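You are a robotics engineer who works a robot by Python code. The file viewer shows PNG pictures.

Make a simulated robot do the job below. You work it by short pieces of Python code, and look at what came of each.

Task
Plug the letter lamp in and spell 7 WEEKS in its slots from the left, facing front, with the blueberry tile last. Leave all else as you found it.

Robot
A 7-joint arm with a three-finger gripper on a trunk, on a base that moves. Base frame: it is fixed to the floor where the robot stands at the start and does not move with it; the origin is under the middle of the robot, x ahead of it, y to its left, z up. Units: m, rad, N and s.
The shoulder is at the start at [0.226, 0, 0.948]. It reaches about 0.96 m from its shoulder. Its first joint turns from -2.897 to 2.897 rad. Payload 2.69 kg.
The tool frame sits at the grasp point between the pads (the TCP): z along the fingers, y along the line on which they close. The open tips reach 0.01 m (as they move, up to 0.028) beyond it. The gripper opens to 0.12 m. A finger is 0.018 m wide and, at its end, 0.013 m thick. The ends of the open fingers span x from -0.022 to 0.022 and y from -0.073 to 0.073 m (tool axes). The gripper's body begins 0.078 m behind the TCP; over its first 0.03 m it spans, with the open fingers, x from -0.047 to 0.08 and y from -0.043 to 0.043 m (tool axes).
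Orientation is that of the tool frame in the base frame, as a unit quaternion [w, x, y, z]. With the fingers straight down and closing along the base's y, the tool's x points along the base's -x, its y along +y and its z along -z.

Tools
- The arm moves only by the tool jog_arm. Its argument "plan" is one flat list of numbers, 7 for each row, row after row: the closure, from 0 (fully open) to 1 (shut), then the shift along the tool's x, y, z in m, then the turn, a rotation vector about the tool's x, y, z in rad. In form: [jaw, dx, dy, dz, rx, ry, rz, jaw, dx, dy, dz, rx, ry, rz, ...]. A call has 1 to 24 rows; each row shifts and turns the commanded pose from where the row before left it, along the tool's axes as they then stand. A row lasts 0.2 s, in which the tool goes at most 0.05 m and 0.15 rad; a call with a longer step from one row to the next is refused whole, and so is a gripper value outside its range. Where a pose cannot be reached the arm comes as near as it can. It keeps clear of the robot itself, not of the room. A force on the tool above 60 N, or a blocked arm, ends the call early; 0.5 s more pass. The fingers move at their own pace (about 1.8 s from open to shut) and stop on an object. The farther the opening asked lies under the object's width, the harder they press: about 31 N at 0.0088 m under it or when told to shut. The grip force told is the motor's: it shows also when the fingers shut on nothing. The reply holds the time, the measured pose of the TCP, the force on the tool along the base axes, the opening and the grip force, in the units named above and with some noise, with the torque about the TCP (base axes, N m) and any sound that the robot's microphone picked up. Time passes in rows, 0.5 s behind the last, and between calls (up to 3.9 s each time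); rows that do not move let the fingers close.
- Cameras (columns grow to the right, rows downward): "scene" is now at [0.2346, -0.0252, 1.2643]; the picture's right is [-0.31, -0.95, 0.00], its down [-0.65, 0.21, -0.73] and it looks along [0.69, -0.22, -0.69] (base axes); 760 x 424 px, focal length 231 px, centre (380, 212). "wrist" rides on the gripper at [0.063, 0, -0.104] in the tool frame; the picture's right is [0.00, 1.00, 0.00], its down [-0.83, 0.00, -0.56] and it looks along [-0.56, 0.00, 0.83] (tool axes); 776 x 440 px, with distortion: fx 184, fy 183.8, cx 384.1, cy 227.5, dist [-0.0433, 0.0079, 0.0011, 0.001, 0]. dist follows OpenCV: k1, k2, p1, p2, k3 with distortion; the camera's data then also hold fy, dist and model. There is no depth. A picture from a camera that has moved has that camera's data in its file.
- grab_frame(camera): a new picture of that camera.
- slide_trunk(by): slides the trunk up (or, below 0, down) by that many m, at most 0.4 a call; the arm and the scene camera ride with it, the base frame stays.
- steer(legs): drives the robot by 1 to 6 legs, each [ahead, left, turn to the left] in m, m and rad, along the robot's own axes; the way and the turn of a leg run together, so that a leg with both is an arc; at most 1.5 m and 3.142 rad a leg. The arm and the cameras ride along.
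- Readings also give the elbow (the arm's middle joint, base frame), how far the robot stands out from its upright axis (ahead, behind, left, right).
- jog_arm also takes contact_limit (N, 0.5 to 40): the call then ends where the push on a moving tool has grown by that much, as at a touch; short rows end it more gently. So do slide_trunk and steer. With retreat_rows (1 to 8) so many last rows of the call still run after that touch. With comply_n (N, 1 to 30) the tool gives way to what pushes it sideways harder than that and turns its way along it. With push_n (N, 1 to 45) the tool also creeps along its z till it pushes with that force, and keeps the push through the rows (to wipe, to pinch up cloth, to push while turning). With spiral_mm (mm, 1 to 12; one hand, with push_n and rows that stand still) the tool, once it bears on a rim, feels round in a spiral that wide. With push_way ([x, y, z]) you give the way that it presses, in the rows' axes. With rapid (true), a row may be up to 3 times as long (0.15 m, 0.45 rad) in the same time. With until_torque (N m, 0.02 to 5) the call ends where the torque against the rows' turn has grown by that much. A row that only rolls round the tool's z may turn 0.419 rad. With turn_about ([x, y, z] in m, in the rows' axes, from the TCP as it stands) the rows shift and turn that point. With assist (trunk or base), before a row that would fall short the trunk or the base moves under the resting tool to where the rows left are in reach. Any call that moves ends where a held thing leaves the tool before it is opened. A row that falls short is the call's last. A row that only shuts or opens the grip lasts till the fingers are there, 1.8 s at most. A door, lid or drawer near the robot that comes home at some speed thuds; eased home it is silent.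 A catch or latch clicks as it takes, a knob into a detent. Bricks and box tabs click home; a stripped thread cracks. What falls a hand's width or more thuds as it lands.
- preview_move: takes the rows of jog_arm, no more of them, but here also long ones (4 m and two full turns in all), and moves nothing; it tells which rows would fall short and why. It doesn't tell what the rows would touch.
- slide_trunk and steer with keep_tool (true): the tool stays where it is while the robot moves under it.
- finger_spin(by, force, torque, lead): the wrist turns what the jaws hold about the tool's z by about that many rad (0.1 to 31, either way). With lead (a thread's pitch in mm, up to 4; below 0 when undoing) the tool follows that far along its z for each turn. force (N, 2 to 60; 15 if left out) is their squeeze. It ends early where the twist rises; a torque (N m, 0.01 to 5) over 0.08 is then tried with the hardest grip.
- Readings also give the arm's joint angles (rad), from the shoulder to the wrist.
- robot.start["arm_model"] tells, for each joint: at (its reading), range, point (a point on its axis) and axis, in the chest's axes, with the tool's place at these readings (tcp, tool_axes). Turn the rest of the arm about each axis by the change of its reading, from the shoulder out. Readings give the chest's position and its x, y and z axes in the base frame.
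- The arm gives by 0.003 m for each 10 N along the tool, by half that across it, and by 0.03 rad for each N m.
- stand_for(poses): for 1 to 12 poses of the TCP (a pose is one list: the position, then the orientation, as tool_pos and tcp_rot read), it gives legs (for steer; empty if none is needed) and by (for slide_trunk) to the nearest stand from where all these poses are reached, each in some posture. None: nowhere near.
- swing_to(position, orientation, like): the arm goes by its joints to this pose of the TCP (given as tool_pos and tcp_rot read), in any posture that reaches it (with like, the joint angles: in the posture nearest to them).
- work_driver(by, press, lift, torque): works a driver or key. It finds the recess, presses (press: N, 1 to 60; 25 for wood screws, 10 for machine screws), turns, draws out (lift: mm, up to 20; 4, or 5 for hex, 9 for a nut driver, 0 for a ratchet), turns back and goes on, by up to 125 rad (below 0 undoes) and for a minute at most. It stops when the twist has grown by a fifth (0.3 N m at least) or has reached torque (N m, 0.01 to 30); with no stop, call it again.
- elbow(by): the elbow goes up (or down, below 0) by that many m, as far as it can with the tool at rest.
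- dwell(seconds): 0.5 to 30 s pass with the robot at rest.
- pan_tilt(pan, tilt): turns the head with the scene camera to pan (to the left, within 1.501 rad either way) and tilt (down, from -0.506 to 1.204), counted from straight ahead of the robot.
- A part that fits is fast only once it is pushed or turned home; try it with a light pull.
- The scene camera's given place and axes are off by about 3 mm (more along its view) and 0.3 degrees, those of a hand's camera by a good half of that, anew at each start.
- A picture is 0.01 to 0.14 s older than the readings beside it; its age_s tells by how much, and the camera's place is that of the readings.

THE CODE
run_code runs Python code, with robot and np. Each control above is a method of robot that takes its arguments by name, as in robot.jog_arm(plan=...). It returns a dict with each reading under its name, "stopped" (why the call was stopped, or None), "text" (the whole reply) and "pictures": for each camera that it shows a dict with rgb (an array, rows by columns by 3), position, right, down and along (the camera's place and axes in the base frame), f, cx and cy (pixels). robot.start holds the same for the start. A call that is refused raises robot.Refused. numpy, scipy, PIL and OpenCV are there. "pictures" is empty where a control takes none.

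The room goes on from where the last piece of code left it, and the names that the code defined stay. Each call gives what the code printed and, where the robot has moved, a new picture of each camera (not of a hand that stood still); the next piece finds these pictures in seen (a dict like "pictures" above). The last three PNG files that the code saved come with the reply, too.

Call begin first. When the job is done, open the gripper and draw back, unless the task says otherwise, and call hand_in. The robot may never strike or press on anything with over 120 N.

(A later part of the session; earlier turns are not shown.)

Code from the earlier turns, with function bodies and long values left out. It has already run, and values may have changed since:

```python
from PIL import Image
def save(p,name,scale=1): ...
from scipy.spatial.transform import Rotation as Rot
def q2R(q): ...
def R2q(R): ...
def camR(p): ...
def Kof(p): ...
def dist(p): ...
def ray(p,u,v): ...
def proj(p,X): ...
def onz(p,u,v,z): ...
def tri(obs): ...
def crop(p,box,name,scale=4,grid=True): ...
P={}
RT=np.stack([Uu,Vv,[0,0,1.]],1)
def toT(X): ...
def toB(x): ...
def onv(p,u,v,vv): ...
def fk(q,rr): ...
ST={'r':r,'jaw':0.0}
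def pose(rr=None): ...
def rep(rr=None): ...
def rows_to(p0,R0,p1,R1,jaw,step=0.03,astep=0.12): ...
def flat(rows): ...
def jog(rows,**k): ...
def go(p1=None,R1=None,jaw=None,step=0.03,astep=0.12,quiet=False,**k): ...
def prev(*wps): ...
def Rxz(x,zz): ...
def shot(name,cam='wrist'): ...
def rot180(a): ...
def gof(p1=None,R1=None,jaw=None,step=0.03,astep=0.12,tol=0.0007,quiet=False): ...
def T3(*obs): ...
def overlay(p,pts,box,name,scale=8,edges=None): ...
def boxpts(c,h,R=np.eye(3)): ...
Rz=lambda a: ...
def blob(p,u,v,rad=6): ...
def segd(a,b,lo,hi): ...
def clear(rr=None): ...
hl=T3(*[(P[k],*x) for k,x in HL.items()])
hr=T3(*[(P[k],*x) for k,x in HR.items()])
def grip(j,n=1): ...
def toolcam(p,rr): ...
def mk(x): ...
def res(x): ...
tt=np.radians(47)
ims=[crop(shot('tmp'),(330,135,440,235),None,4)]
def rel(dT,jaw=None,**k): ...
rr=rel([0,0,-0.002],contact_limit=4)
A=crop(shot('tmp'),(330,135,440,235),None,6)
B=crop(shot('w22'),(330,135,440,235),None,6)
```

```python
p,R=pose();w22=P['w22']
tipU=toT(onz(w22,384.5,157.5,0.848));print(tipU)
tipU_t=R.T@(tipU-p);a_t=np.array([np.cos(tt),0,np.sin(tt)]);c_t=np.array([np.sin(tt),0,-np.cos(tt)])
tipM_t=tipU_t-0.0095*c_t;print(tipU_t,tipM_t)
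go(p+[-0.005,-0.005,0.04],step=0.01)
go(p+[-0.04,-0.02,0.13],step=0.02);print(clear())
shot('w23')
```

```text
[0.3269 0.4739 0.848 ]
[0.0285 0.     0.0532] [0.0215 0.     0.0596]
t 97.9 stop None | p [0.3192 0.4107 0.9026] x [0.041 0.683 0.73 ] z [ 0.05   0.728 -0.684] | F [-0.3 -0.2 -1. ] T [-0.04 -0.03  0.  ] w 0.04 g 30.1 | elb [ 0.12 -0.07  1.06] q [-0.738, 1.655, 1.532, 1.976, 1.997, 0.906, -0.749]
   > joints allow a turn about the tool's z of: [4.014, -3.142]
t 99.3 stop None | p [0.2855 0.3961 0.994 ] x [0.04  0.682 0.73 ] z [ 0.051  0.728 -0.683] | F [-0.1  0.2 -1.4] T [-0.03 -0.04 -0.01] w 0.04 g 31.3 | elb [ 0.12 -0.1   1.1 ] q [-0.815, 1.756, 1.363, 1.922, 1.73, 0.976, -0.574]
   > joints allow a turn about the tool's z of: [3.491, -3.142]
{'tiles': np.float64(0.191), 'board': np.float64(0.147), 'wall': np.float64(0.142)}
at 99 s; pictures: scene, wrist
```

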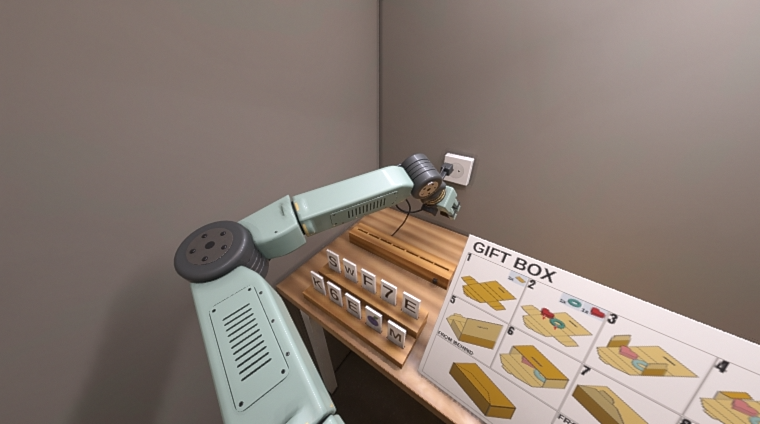

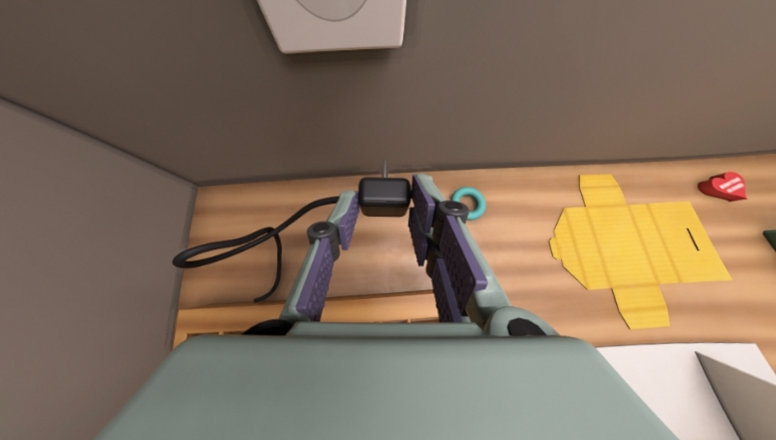

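```python
def bearing(p,u,v):
    o,d=ray(p,u,v);o=toT(o)[:2];d=(d@RT)[:2];d/=np.linalg.norm(d);return o,d
A_=np.zeros((2,2));b_=np.zeros(2)
for k,u,v in [('s6',379,150),('w23',0,97),('w17',0,31),('w14',0,24),('w16',10,0),('w10',775,320),('w8',610,330)]:
    o,d=bearing(P[k],u,v);M=np.eye(2)-np.outer(d,d);A_+=M;b_+=M@o
print('room corner',np.linalg.solve(A_,b_))
for k,L in [('w17',[(260,184),(775,182.5)]),('w10',[(0,258.5),(640,256.5)]),('w8',[(0,262),(470,262)])]:
    X=[toT(onz(P[k],*x,0.82)) for x in L];print(k,X,(X[1]-X[0])[1]/(X[1]-X[0])[0])
X=[toT(onz(P['w8'],*x,0.8645)) for x in [(316.5,134),(611,138.5)]];print(X,(X[1]-X[0])[1]/(X[1]-X[0])[0])
X=[toT(onz(P['w12'],*x,0.8645)) for x in [(229,160.5),(445,159)]];print(X,(X[1]-X[0])[1]/(X[1]-X[0])[0])
Ri=np.stack([[0,1,0],[0,0,1],[-1,0,0]],1)@np.stack([a_t,[0,1,0],c_t],0);print(Ri,np.linalg.det(Ri))
S=(hl+hr)/2;pi_=S-Ri@tipM_t;print(pi_)
prev((pi_+[0.03,-0.04,0],Ri),(pi_+[0,0.019,0],Ri))
```

```text
room corner [-0.0363  0.5247]
w17 [array([-0.0211,  0.5232,  0.82  ]), array([1.1095, 0.5306, 0.82  ])] 0.0065252353029372255
w10 [array([0.8758, 0.5333, 0.82  ]), array([-0.0246,  0.5278,  0.82  ])] 0.0060916579041109305
w8 [array([1.0719, 0.5356, 0.82  ]), array([0.1104, 0.5255, 0.82  ])] 0.010461178537785734
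[array([0.3557, 0.2938, 0.8645]), array([0.0286, 0.2921, 0.8645])] 0.005247150052124178
[array([0.0341, 0.3005, 0.8645]), array([0.3562, 0.3021, 0.8645])] 0.0049541159078565974
[[-0.7314  0.      0.682 ]
 [ 0.682   0.      0.7314]
 [ 0.      1.      0.    ]] 1.0
[0.2367 0.4516 1.0599]
7 every row is in reach
at 99 s; pictures: scene, wrist
```

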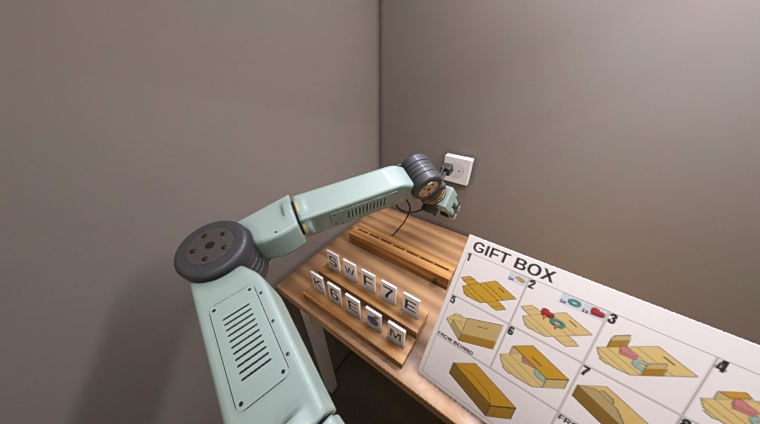

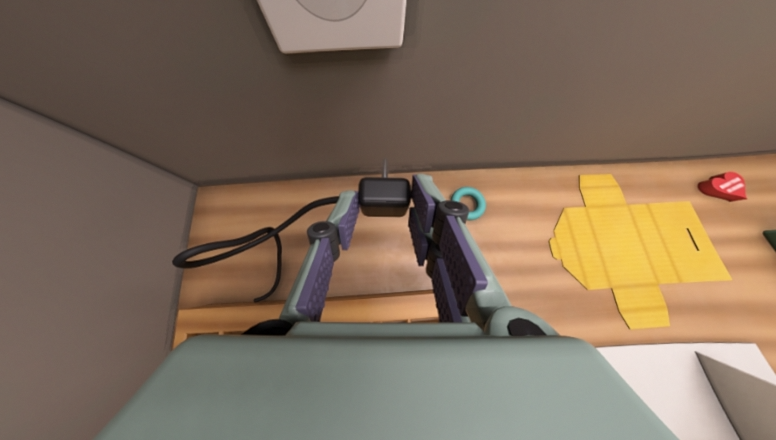

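```python
Ri=Rz(0.006)@Ri;pi_=S-Ri@tipM_t
def steps(p1,R1,n,lim=0.075,**k):
    p0,R0=pose();rv=Rot.from_matrix(R0.T@R1).as_rotvec();p1=np.array(p1,float)
    for i in range(1,n+1):
        rr=go(p0+(p1-p0)*i/n,R0@Rot.from_rotvec(rv*i/n).as_matrix(),quiet=True,**k);c=clear()
        if rr['stopped'] or min(c.values())<lim: print('HALT',c);rep();return False
    rep();print({k:float(v) for k,v in c.items()});return True
steps(pi_+[0.02,-0.045,0],Ri,4)
```

```text
HALT {'tiles': np.float64(0.035), 'board': np.float64(0.242), 'wall': np.float64(0.12)}
t 104.7 stop None | p [0.2582 0.4075 1.0591] x [-0.74   0.673  0.008] z [0.673 0.74  0.005] | F [-1.1 -0.3 -2. ] T [-0.06  0.08 -0.02] w 0.0404 g 30.6 | elb [ 0.14 -0.09  0.91] q [-0.773, 1.18, 1.052, 1.578, 0.892, 0.869, -0.639]
   > joints allow a turn about the tool's z of: [3.84, -3.491]
at 105 s; pictures: scene, wrist
```

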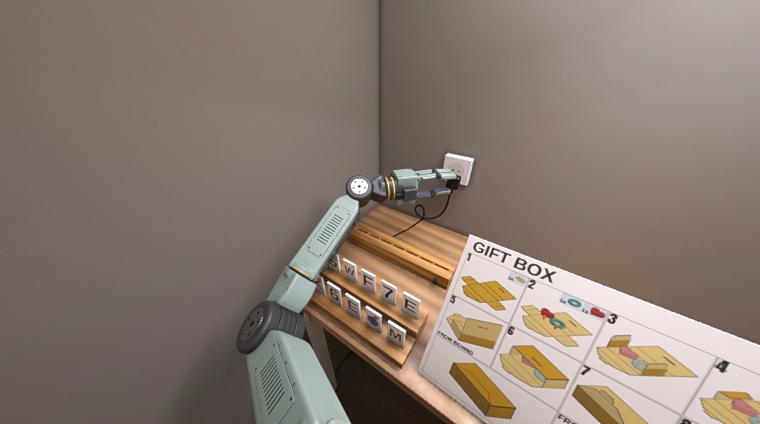

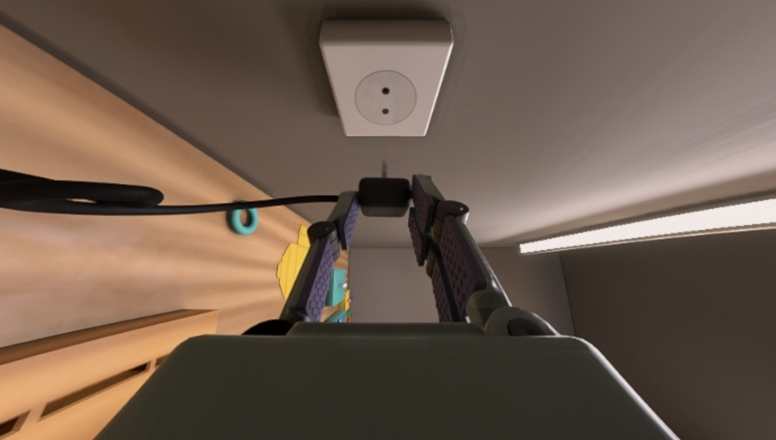

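```python
ST['r']=robot.elbow(by=0.2);rep();print(clear())
```

```text
t 106.7 stop None | p [0.2585 0.4085 1.0594] x [-0.738  0.675  0.001] z [ 0.675  0.738 -0.003] | F [-0.7  1.1 -1.1] T [-0.03  0.04 -0.02] w 0.0404 g 30.2 | elb [ 0.12 -0.13  1.11] q [-0.883, 1.806, 1.735, 1.578, -0.428, 0.709, 0.25]
{'tiles': np.float64(0.141), 'board': np.float64(0.27), 'wall': np.float64(0.119)}
at 107 s; pictures: scene, wrist
```

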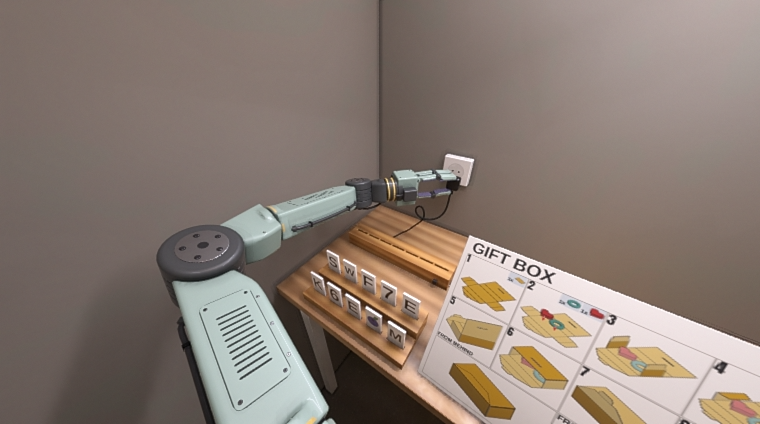

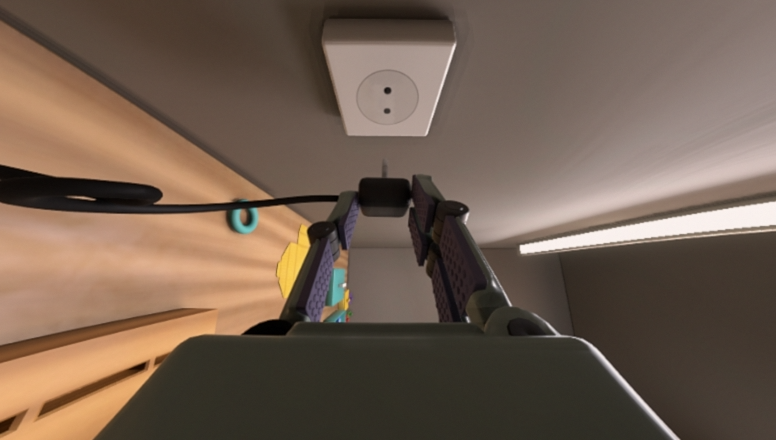

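```python
P['w24']=seen['wrist']
gof(pi_+[0,-0.02,0],Ri,step=0.015);shot('w25')
gof(pi_+[0,-0.008,0],Ri,step=0.01);print(clear())
shot('w26');shot('s26','scene')
def gam(a,g=0.55): return (255*(a/255.)**g).astype(np.uint8)
Image.fromarray(np.hstack([gam(crop(P['w25'],(340,100,430,225),None,8)),gam(crop(P['w26'],(340,100,430,225),None,8))])).save('a.png')
crop(P['s26'],(425,145,485,205),'b.png',14);
```

```text
t 108.9 stop None | p [0.238  0.4301 1.0607] x [-0.733  0.68   0.001] z [0.68  0.733 0.004] | F [-0.2  0.1 -0.9] T [-0.06  0.02  0.01] w 0.0404 g 30.9 | elb [ 0.12 -0.1   1.1 ] q [-0.81, 1.792, 1.754, 1.429, -0.401, 0.787, 0.211]
   > joints allow a turn about the tool's z of: [3.665, -3.491]
t 110.2 stop None | p [0.2368 0.4437 1.0602] x [-0.738  0.675 -0.001] z [0.675 0.738 0.   ] | F [-1.  -1.3 -1.8] T [-0.03  0.05  0.02] w 0.0404 g 30.9 | elb [ 0.13 -0.09  1.1 ] q [-0.773, 1.787, 1.759, 1.384, -0.394, 0.785, 0.201]
   > joints allow a turn about the tool's z of: [3.665, -3.491]
{'tiles': np.float64(0.144), 'board': np.float64(0.275), 'wall': np.float64(0.097)}
at 110 s; pictures: scene, wrist, a.png, b.png
```

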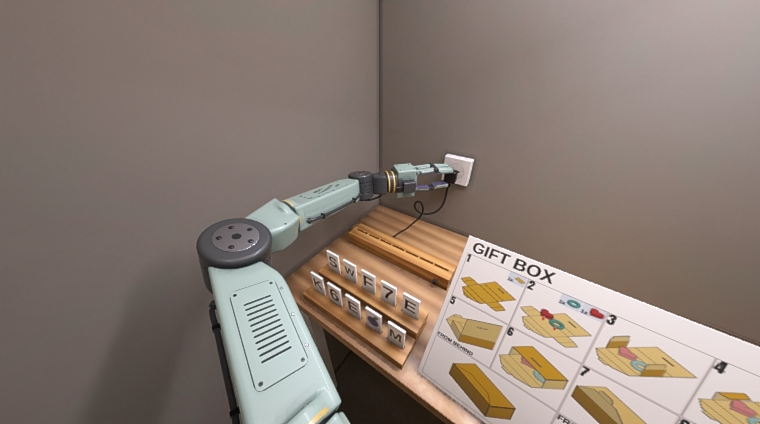

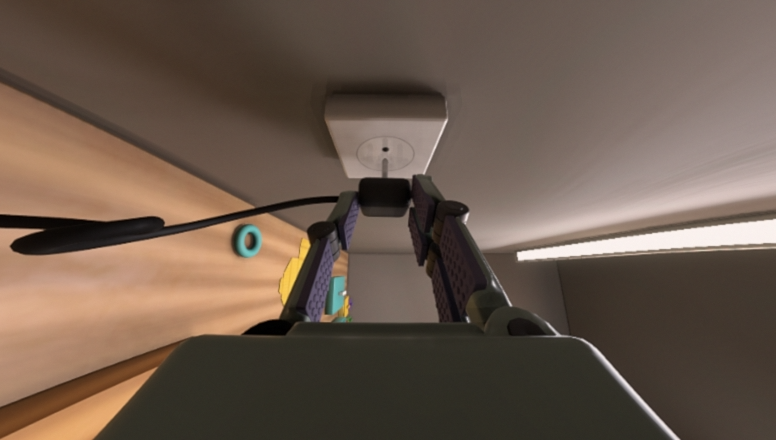

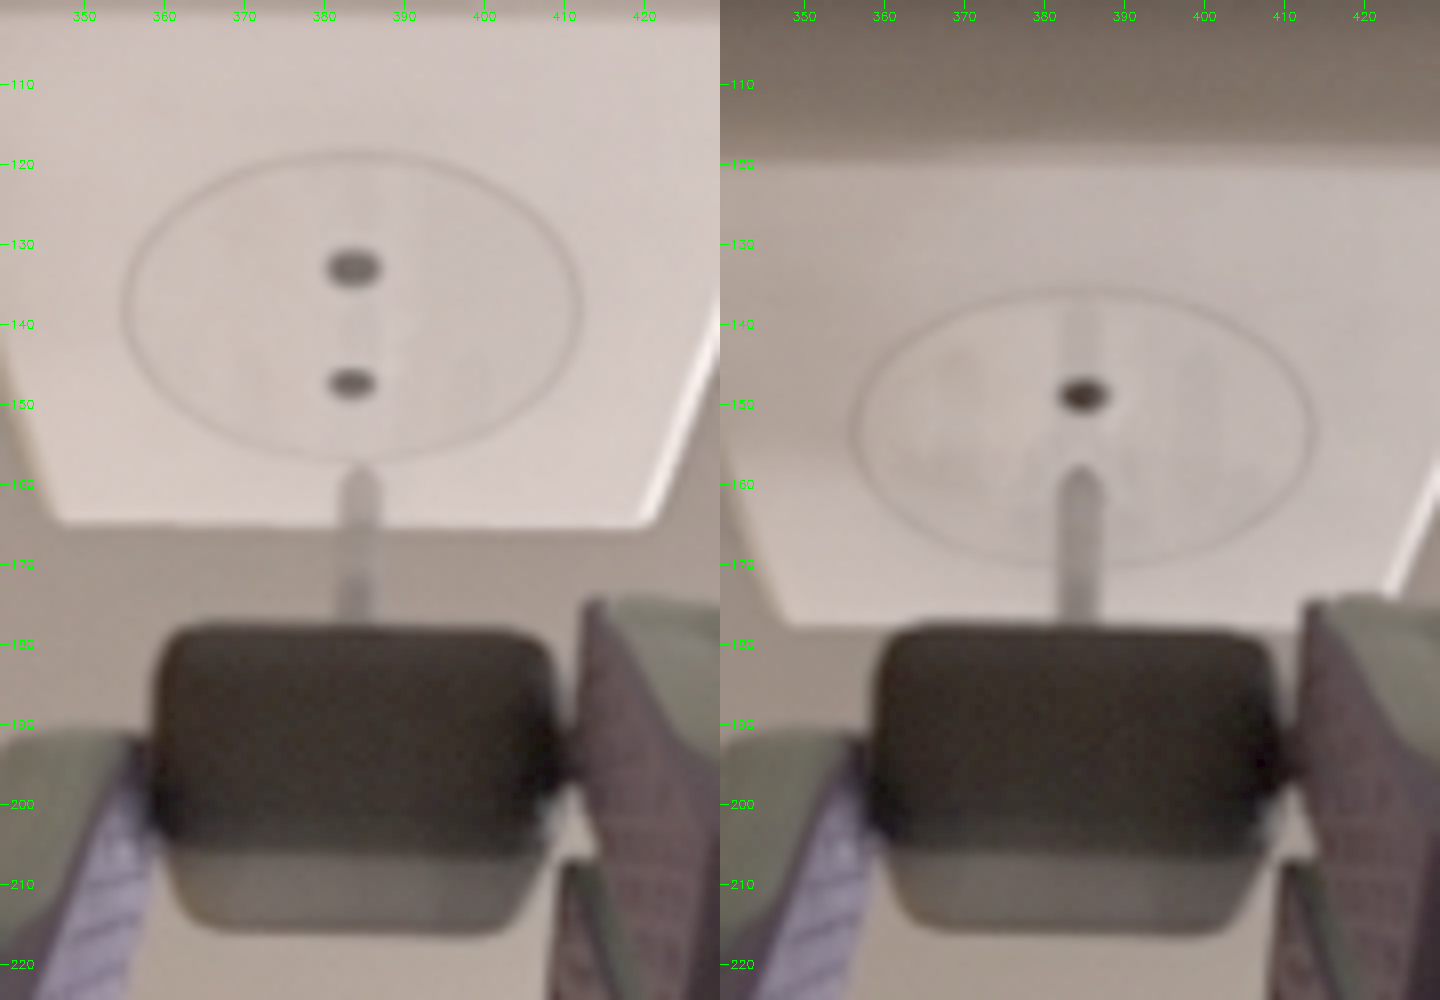

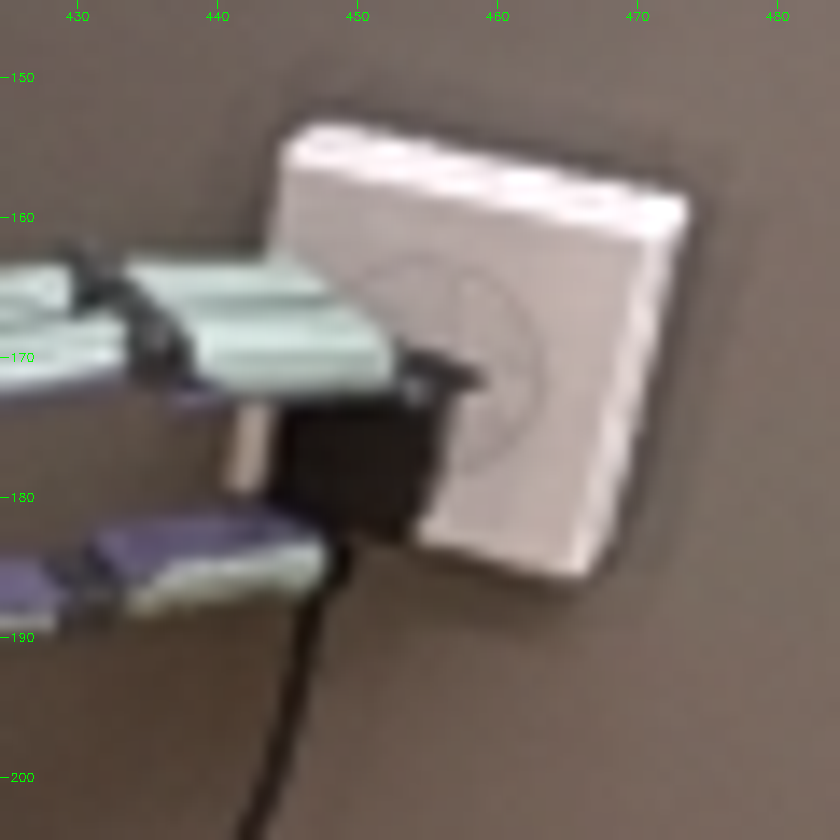

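```python
nv=Rz(0.006)@np.array([0,1.,0])
def line(d,step=0.002,**k):
    p,R=pose();d=np.array(d,float);n=max(1,int(np.ceil(np.linalg.norm(d)/step)))
    return jog([[ST['jaw'],*(R.T@d/n),0,0,0]]*n,**k)
def meanF(s=0.6):
    rr=robot.dwell(seconds=s);ST['r']=rr;return np.array(rr['mean force'])@RT
print(meanF())
line(nv*0.013,0.0015,contact_limit=5);rep();print(meanF())
shot('w27')
Image.fromarray(gam(crop(P['w27'],(340,110,430,225),None,8))).save('a.png')
```

```text
[-0.4896 -0.4118 -1.61  ]
t 113.5 stop None | p [0.2355 0.4574 1.0596] x [-0.736  0.677 -0.002] z [ 0.677  0.736 -0.001] | F [ 1.4  1.2 -2.1] T [-0.01  0.04 -0.12] w 0.0404 g 30.7 | elb [ 0.13 -0.07  1.1 ] q [-0.728, 1.784, 1.768, 1.323, -0.386, 0.806, 0.183]
   > joints allow a turn about the tool's z of: [3.491, -3.491]
[ 2.1783  0.177  -0.4   ]
at 114 s; pictures: scene, wrist, a.png
```

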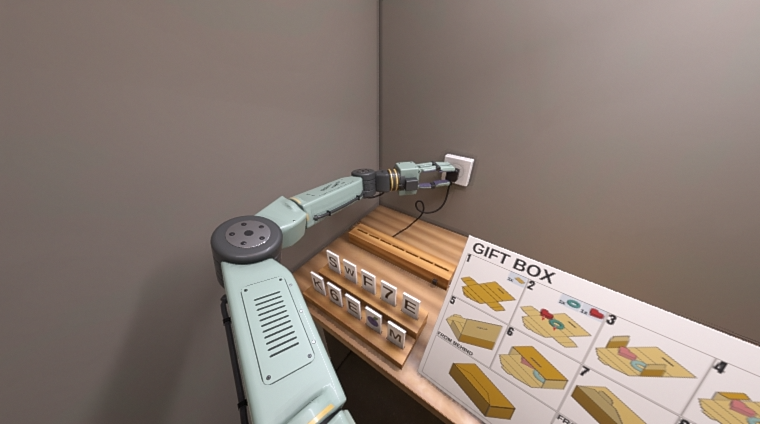

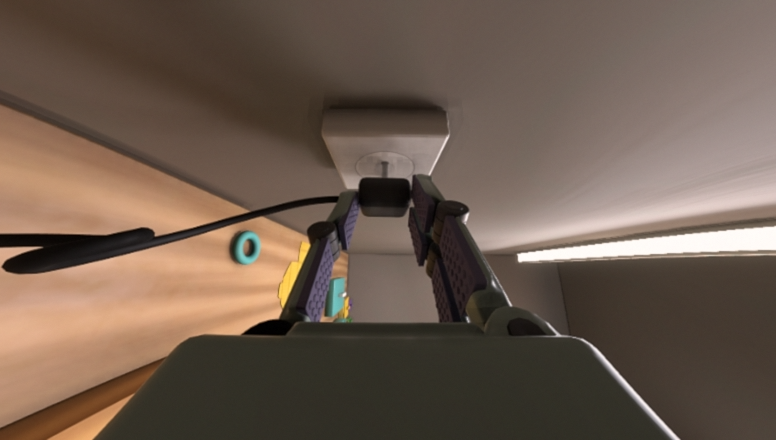

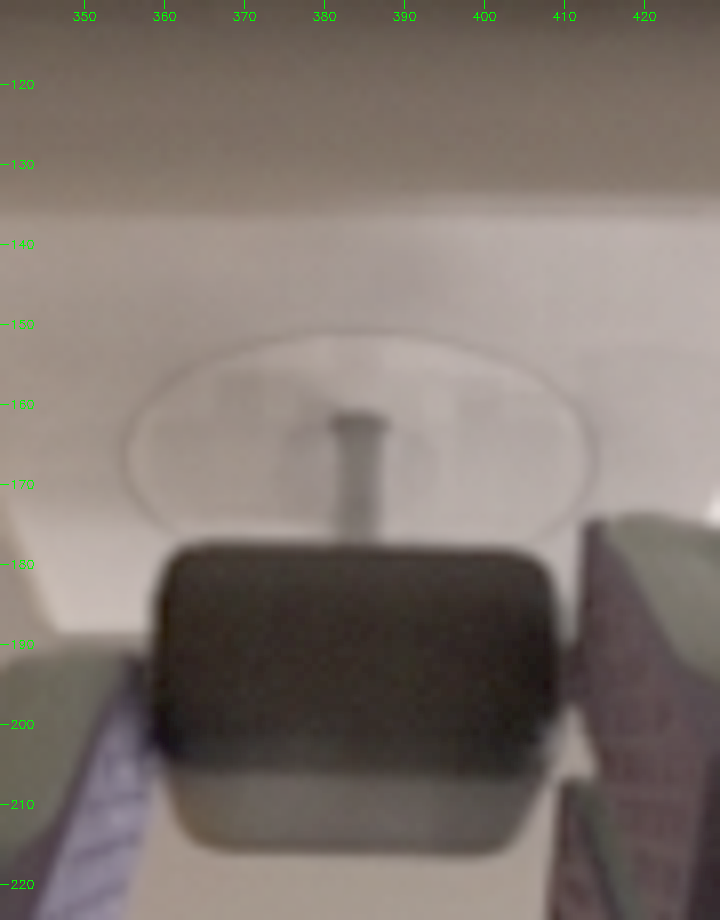

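```python
line([0.001,0,0.0003]);print(meanF())
line(nv*0.007,0.0015,contact_limit=14);rep();print(meanF())
shot('w28')
Image.fromarray(gam(crop(P['w28'],(340,110,430,225),None,8))).save('a.png')
```

```text
[ 1.3179 -0.4151 -2.4   ]
t 116.6 stop None | p [0.2358 0.4621 1.0602] x [-0.73   0.684 -0.002] z [ 0.684  0.73  -0.003] | F [-0.  -8.4 -3.1] T [-0.17  0.04 -0.25] w 0.0404 g 30.9 | elb [ 0.13 -0.06  1.1 ] q [-0.71, 1.803, 1.792, 1.302, -0.417, 0.826, 0.192]
   > joints allow a turn about the tool's z of: [3.491, -3.491]
[ 0.1112 -8.0051 -2.64  ]
at 117 s; pictures: scene, wrist, a.png
```

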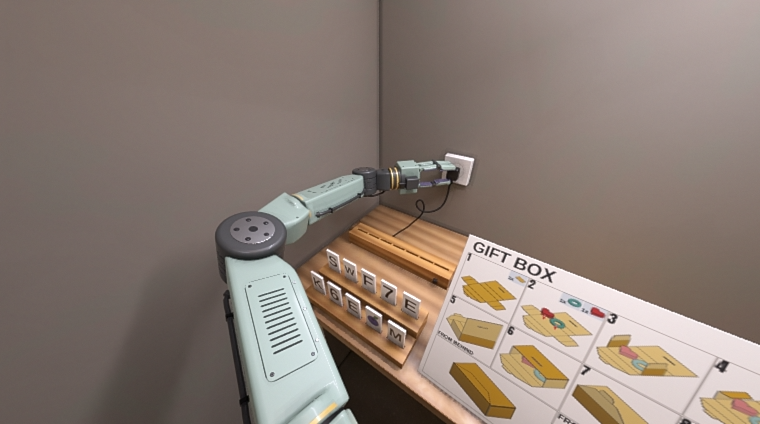

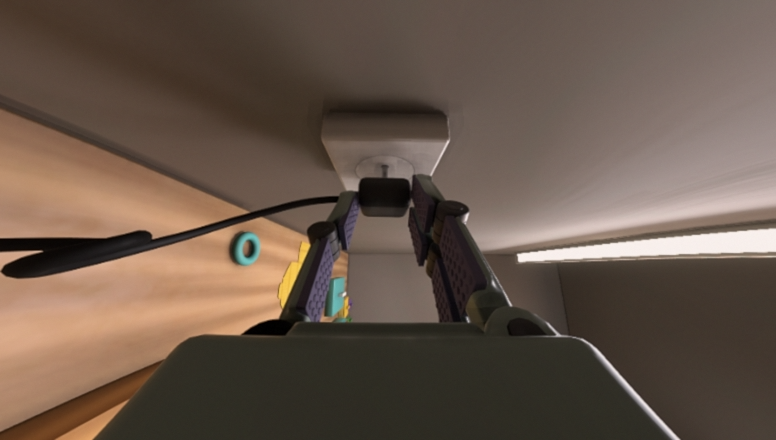

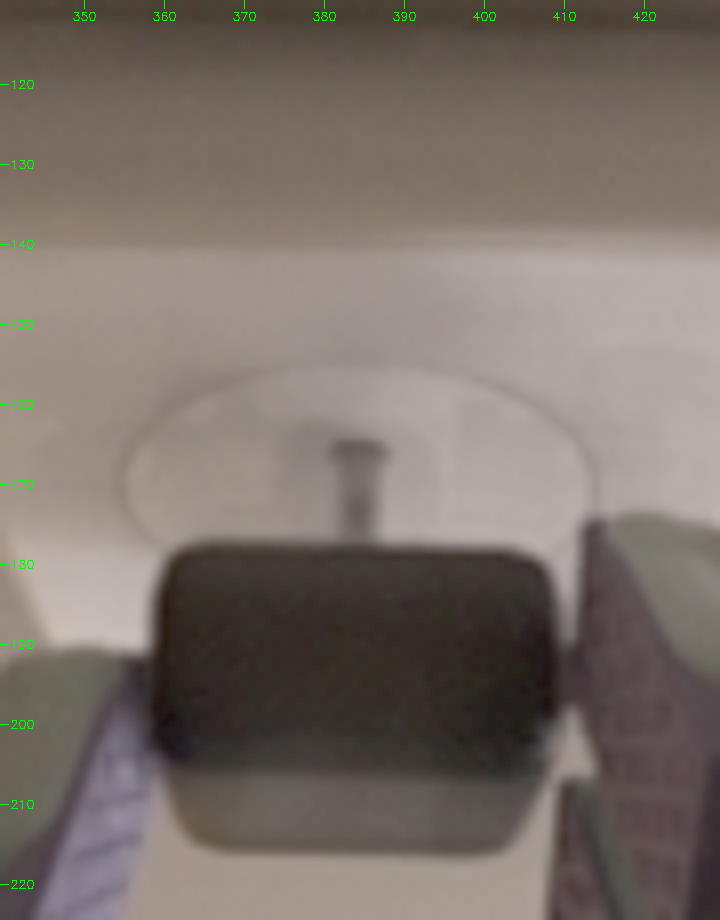

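```python
ims=[]
for i in range(4):
    rr=line(nv*0.003,0.0015,contact_limit=18);F=meanF();print(pose()[0],F,np.array(ST['r']['ft_torque'])@RT,ST['r']['grip_width'],rr['stopped'],[l for l in rr['text'].split('\n') if 'sound' in l or 'heard' in l])
    ims.append(gam(crop(shot('tmp'),(345,135,425,225),None,5)))
    if F[1]<-24 or rr['stopped']: break
Image.fromarray(np.hstack(ims)).save('a.png')
```

```text
[0.2359 0.4644 1.0604] [ 1.1646 -5.6717 -2.63  ] [-0.1172  0.0325 -0.2   ] 0.0404 None []
[0.2363 0.4661 1.0594] [  0.2107 -10.7762  -3.47  ] [-0.1601 -0.0358 -0.23  ] 0.0404 None []
[0.2349 0.4686 1.0606] [  0.9498 -16.1063  -4.87  ] [-0.2646  0.0239 -0.42  ] 0.0404 None []
[0.2353 0.4687 1.0605] [ -0.4087 -20.0185  -4.19  ] [-0.2241  0.0161 -0.48  ] 0.0404 None []
at 123 s; pictures: scene, wrist, a.png
```

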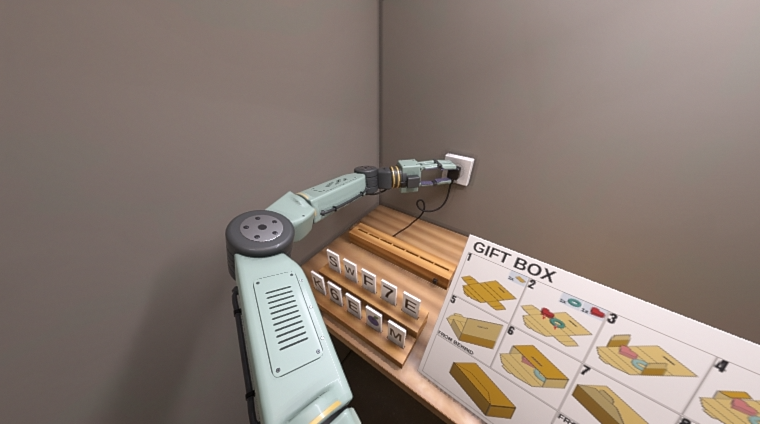

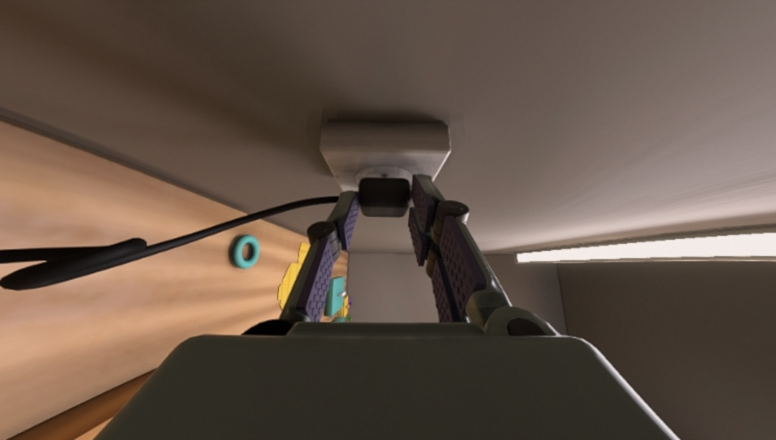

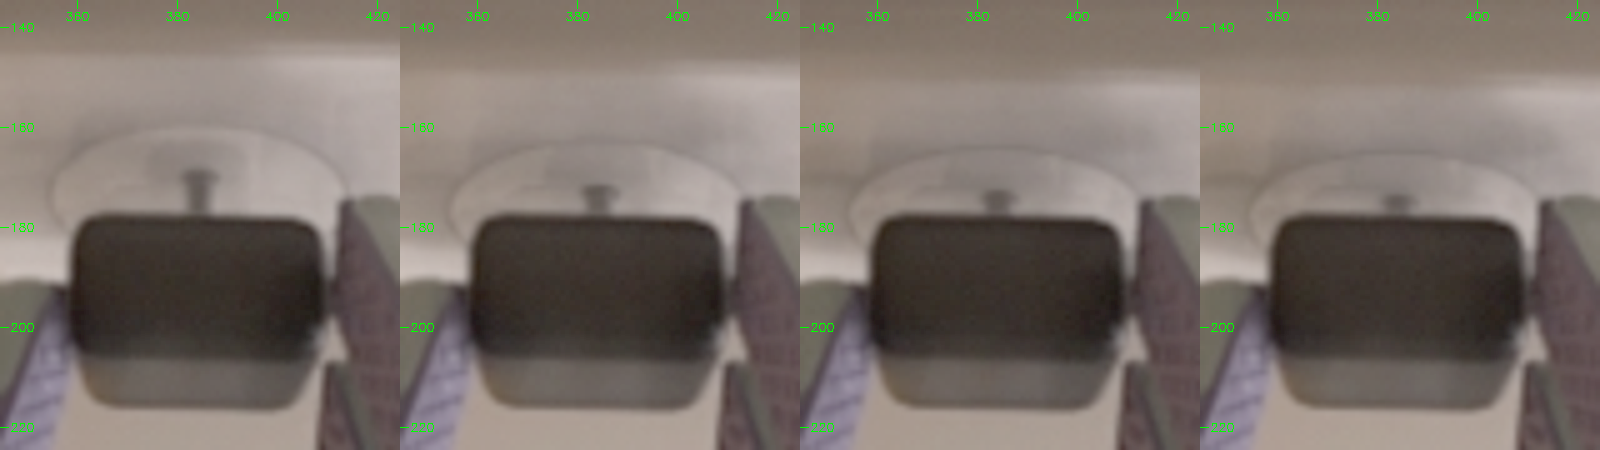

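```python
def extra(rr): return [l for l in rr['text'].split('\n') if l.split(':')[0] not in ('time','tool_pos','tcp_rot','wrist_force','ft_torque','grip_width','grasp_force','joint angles','elbow','trunk travel left (down, up)','robot x, y, heading','stands out','chest position','chest axes','head pan, tilt','mean force',"joints allow a turn about the tool's z of")]
ims=[]
for i in range(4):
    rr=line(nv*0.0025+[0,0,-0.0003],0.0015,contact_limit=18);F=meanF();print(pose()[0],F,np.array(ST['r']['ft_torque'])@RT,ST['r']['grip_width'],rr['stopped'],extra(rr),extra(ST['r']))
    ims.append(gam(crop(shot('tmp'),(345,135,425,225),None,5)))
    if F[1]<-30 or rr['stopped']: break
Image.fromarray(np.hstack(ims)).save('a.png')
```

```text
[0.2361 0.4729 1.0606] [  0.4039 -16.4257  -3.62  ] [-0.174  -0.0183 -0.4   ] 0.0404 None ['heard: snap'] []
[0.2359 0.4732 1.0607] [  1.6242 -23.6126  -2.9   ] [-0.2779  0.0191 -0.47  ] 0.0401 None [] []
[0.2359 0.4734 1.0607] [  1.9398 -29.8046  -3.52  ] [-0.1969  0.0035 -0.46  ] 0.0401 None [] []
[0.2348 0.4737 1.0597] [  2.1544 -37.185   -4.52  ] [-0.0997  0.0464 -0.57  ] 0.0401 None [] []
at 129 s; pictures: scene, wrist, a.png
```

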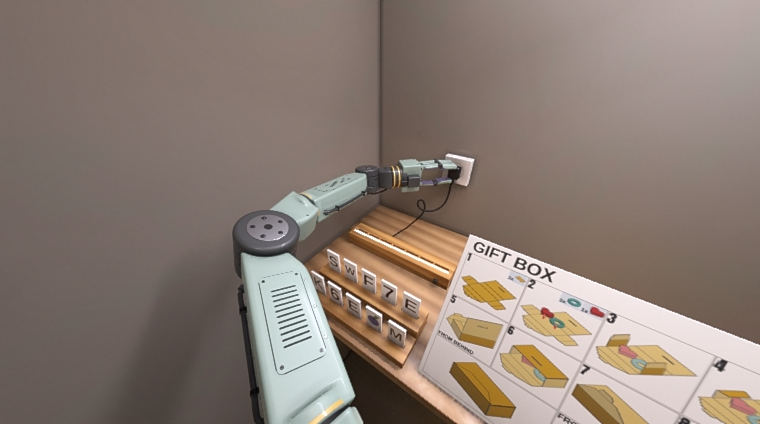

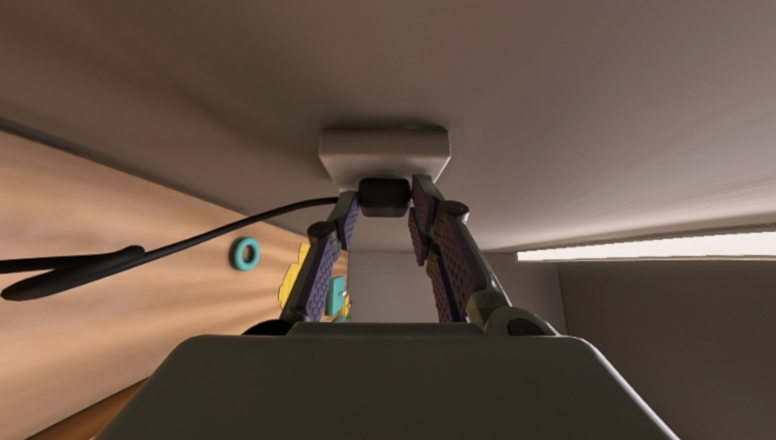

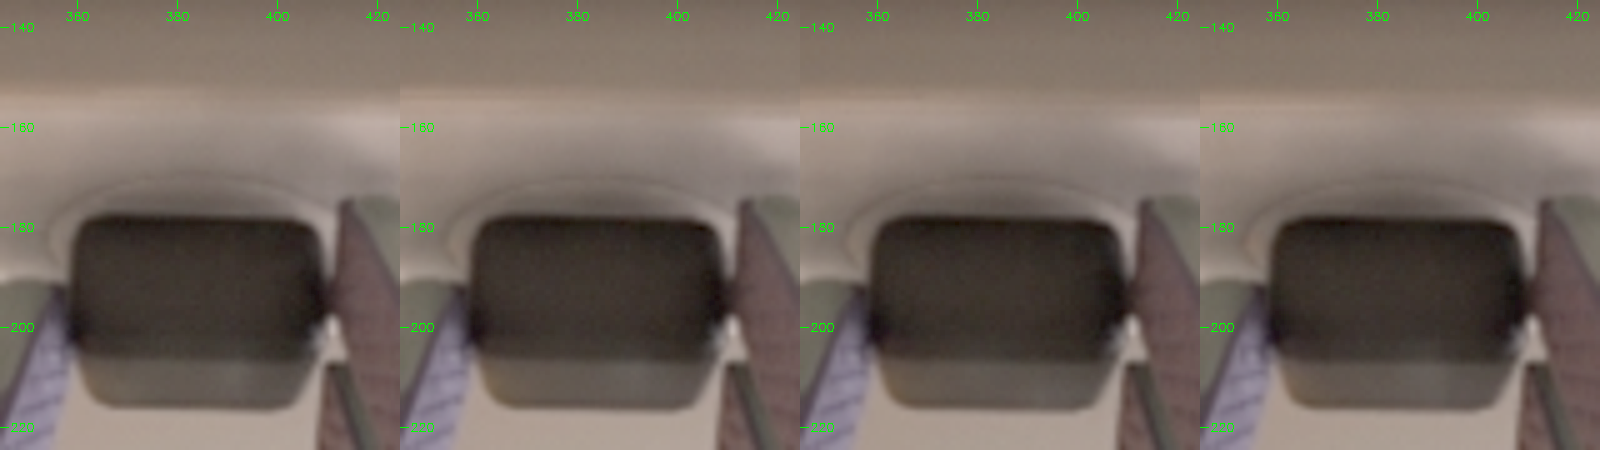

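```python
for i in range(8):
    F=meanF(0.5);print(F)
    if F[1]>-4.5: break
    line(-nv*min(0.004,(-F[1]-2)/3200)+[0,0,-0.0002],0.002)
grip(0.52);ST['r']=robot.dwell(seconds=0.5);rep()
p,R=pose()
go(p-0.02*R[:,2]-0.012*nv,step=0.01,contact_limit=5)
go(pose()[0]+[0.01,-0.04,0.03],step=0.015);print(clear())
shot('w29');crop(shot('s29','scene'),(330,140,500,300),'a.png',6);
```

```text
[  1.7769 -37.285   -4.46  ]
[  1.0671 -26.4198  -3.3   ]
[  1.1323 -12.54    -3.03  ]
[ 0.9239 -5.3832 -1.29  ]
[ 1.0222 -1.524   3.21  ]
t 134.9 stop None | p [0.236  0.4732 1.0596] x [-0.733  0.68   0.001] z [0.68  0.733 0.007] | F [0.4 0.1 0.8] T [-0.01  0.    0.03] w 0.0572 g 0.0 | elb [ 0.14 -0.05  1.1 ] q [-0.677, 1.784, 1.785, 1.255, -0.401, 0.833, 0.185]
   > mean force: [-0.08, -0.29, -0.19]
t 136.8 stop None | p [0.2221 0.4455 1.0579] x [-0.739  0.674  0.002] z [ 0.674  0.739 -0.003] | F [-0.4  0.7 -0.7] T [-0.   -0.03 -0.01] w 0.0572 g 0.2 | elb [ 0.13 -0.08  1.1 ] q [-0.761, 1.789, 1.775, 1.332, -0.391, 0.831, 0.19]
   > joints allow a turn about the tool's z of: [3.491, -3.491]
t 138.0 stop None | p [0.2327 0.4091 1.0875] x [-0.74   0.673  0.001] z [ 0.673  0.74  -0.003] | F [-0.5 -1.  -0.1] T [ 0.01 -0.02 -0.03] w 0.0572 g 0.0 | elb [ 0.12 -0.12  1.13] q [-0.874, 1.866, 1.733, 1.482, -0.435, 0.794, 0.18]
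   > joints allow a turn about the tool's z of: [3.665, -3.491]
{'tiles': np.float64(0.167), 'board': np.float64(0.284), 'wall': np.float64(0.094)}
at 138 s; pictures: scene, wrist, a.png
```

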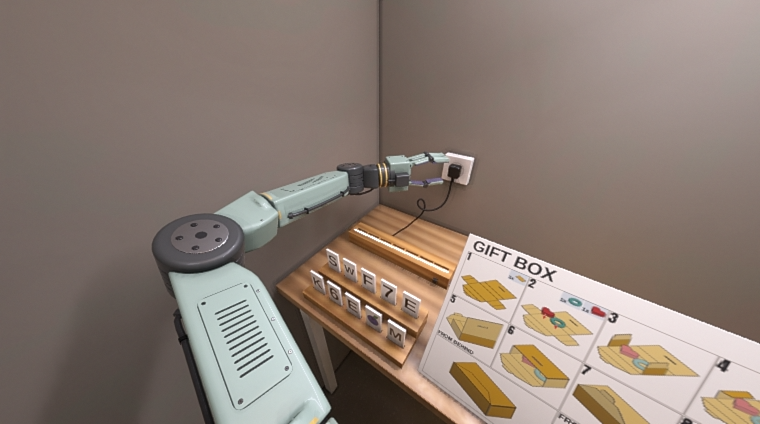

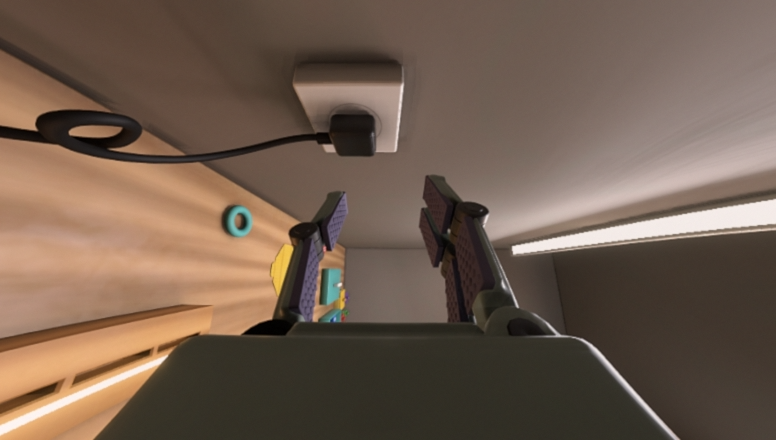

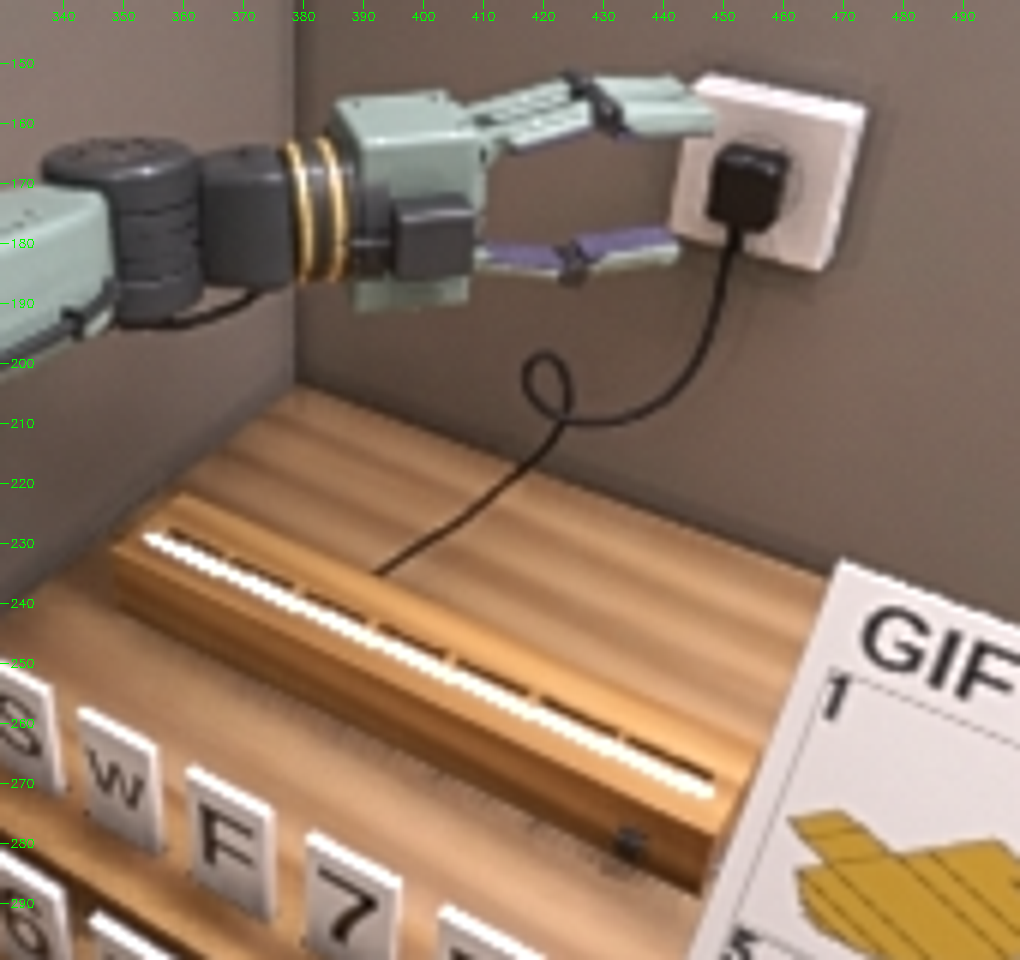

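```python
def clear(rr=None):
    rr=rr or ST['r'];J,tcp,Rt=fk(rr['joint angles'],rr)
    sh,el,wr=J[1],J[3],J[5]
    t=np.linspace(0,1,30)[:,None];E=np.array([0.405,0.035,0.825])+t*np.array([0,0.14,0.285])
    def sd(a,b):
        X=a+(b-a)*t;return np.linalg.norm(X[:,None]-E[None],axis=2).min()
    return dict(tiles=float(round(min(segd(el,wr,[0.07,0.04,0.8],[0.35,0.31,0.93]),segd(sh,el,[0.07,0.04,0.8],[0.35,0.13,0.93])),3)),board=float(round(min(sd(el,wr),sd(sh,el),sd(wr,tcp)),3)),wall=float(round(min(el[0],wr[0])+0.033,3)))
ok=steps([0.22,0.30,1.06],Rxz([-0.3,1,0],[0,0,-1]),4)
Rr=Rz(0.006)@Rxz([1,0,0],[0,0,-1])
if ok: ok=steps([0.20,0.30,1.02],Rr,2)
```

```text
t 143.4 stop None | p [0.2206 0.3031 1.0614] x [-0.284  0.959  0.001] z [ 0.002  0.001 -1.   ] | F [-0.1 -0.  -0.3] T [0.04 0.01 0.  ] w 0.0572 g 0.0 | elb [ 0.18 -0.05  1.2 ] q [-0.613, 2.07, 1.447, 1.339, 1.103, 1.787, -0.492]
   > joints allow a turn about the tool's z of: [3.491, -2.443]
{'tiles': 0.239, 'board': 0.223, 'wall': 0.216}
t 147.6 stop None | p [0.1992 0.3008 1.0188] x [ 1.     0.01  -0.001] z [-0.001 -0.006 -1.   ] | F [0.1 0.4 0.3] T [-0.03  0.   -0.01] w 0.0572 g 0.0 | elb [ 0.16 -0.04  1.14] q [-0.618, 1.871, 1.319, 1.381, 1.312, 1.868, 1.333]
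   > joints allow a turn about the tool's z of: [1.571, -4.363]
{'tiles': 0.216, 'board': 0.239, 'wall': 0.189}
at 148 s; pictures: scene, wrist
```

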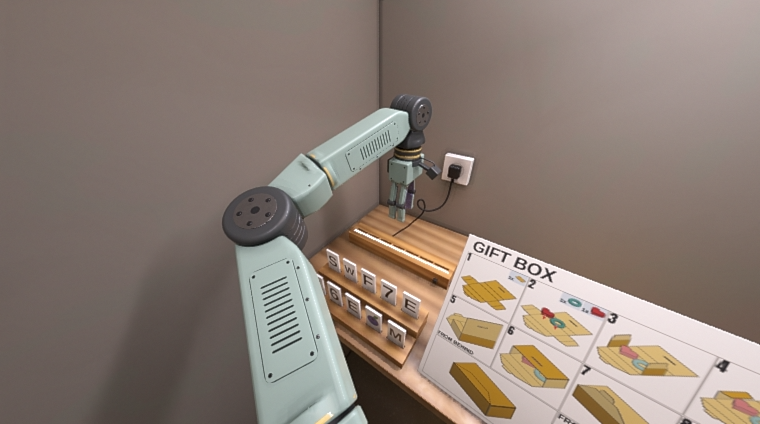

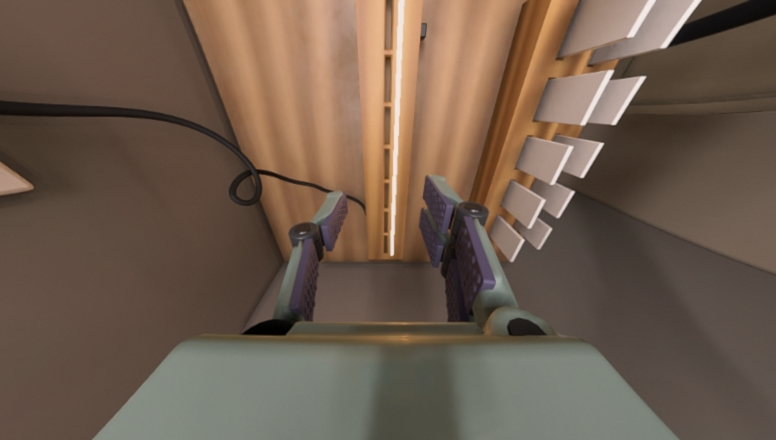

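```python
P['w30']=seen['wrist']
for i,u in enumerate([0.10,0.19,0.28]):
    gof([u,0.298,0.925],Rr,quiet=True);ST['r']=robot.dwell(seconds=0.5);shot('L%d'%i);rep();print(clear())
Image.fromarray(np.hstack([crop(P['L%d'%i],(335,0,435,320),None,4) for i in range(3)])).save('a.png')
```

```text
t 150.8 stop None | p [0.1025 0.2978 0.9271] x [1.    0.008 0.003] z [ 0.003 -0.005 -1.   ] | F [-0.4  0.1 -0.5] T [ 0.01 -0.04  0.01] w 0.0572 g 0.0 | elb [ 0.14 -0.06  1.1 ] q [-0.684, 1.763, 1.47, 1.271, 1.412, 1.728, 1.562]
   > mean force: [-0.16, 0.05, -0.51]
{'tiles': 0.185, 'board': 0.265, 'wall': 0.133}
t 153.3 stop None | p [0.1892 0.2984 0.9255] x [ 1.    -0.     0.006] z [ 0.006  0.001 -1.   ] | F [0.8 0.2 0.5] T [0.01 0.   0.  ] w 0.0572 g 0.0 | elb [ 0.14 -0.06  1.1 ] q [-0.682, 1.772, 1.443, 1.506, 1.372, 1.705, 1.328]
   > mean force: [-0.16, 0.15, -0.08]
{'tiles': 0.188, 'board': 0.236, 'wall': 0.169}
t 156.1 stop None | p [0.2809 0.2982 0.925 ] x [1.    0.002 0.001] z [ 0.001  0.004 -1.   ] | F [-0.   0.2  0.5] T [-0.03  0.01  0.02] w 0.0572 g 0.1 | elb [ 0.15 -0.03  1.11] q [-0.618, 1.789, 1.431, 1.676, 1.337, 1.681, 1.091]
   > mean force: [0.01, -0.15, 0.05]
{'tiles': 0.191, 'board': 0.167, 'wall': 0.179}
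at 156 s; pictures: scene, wrist, a.png
```

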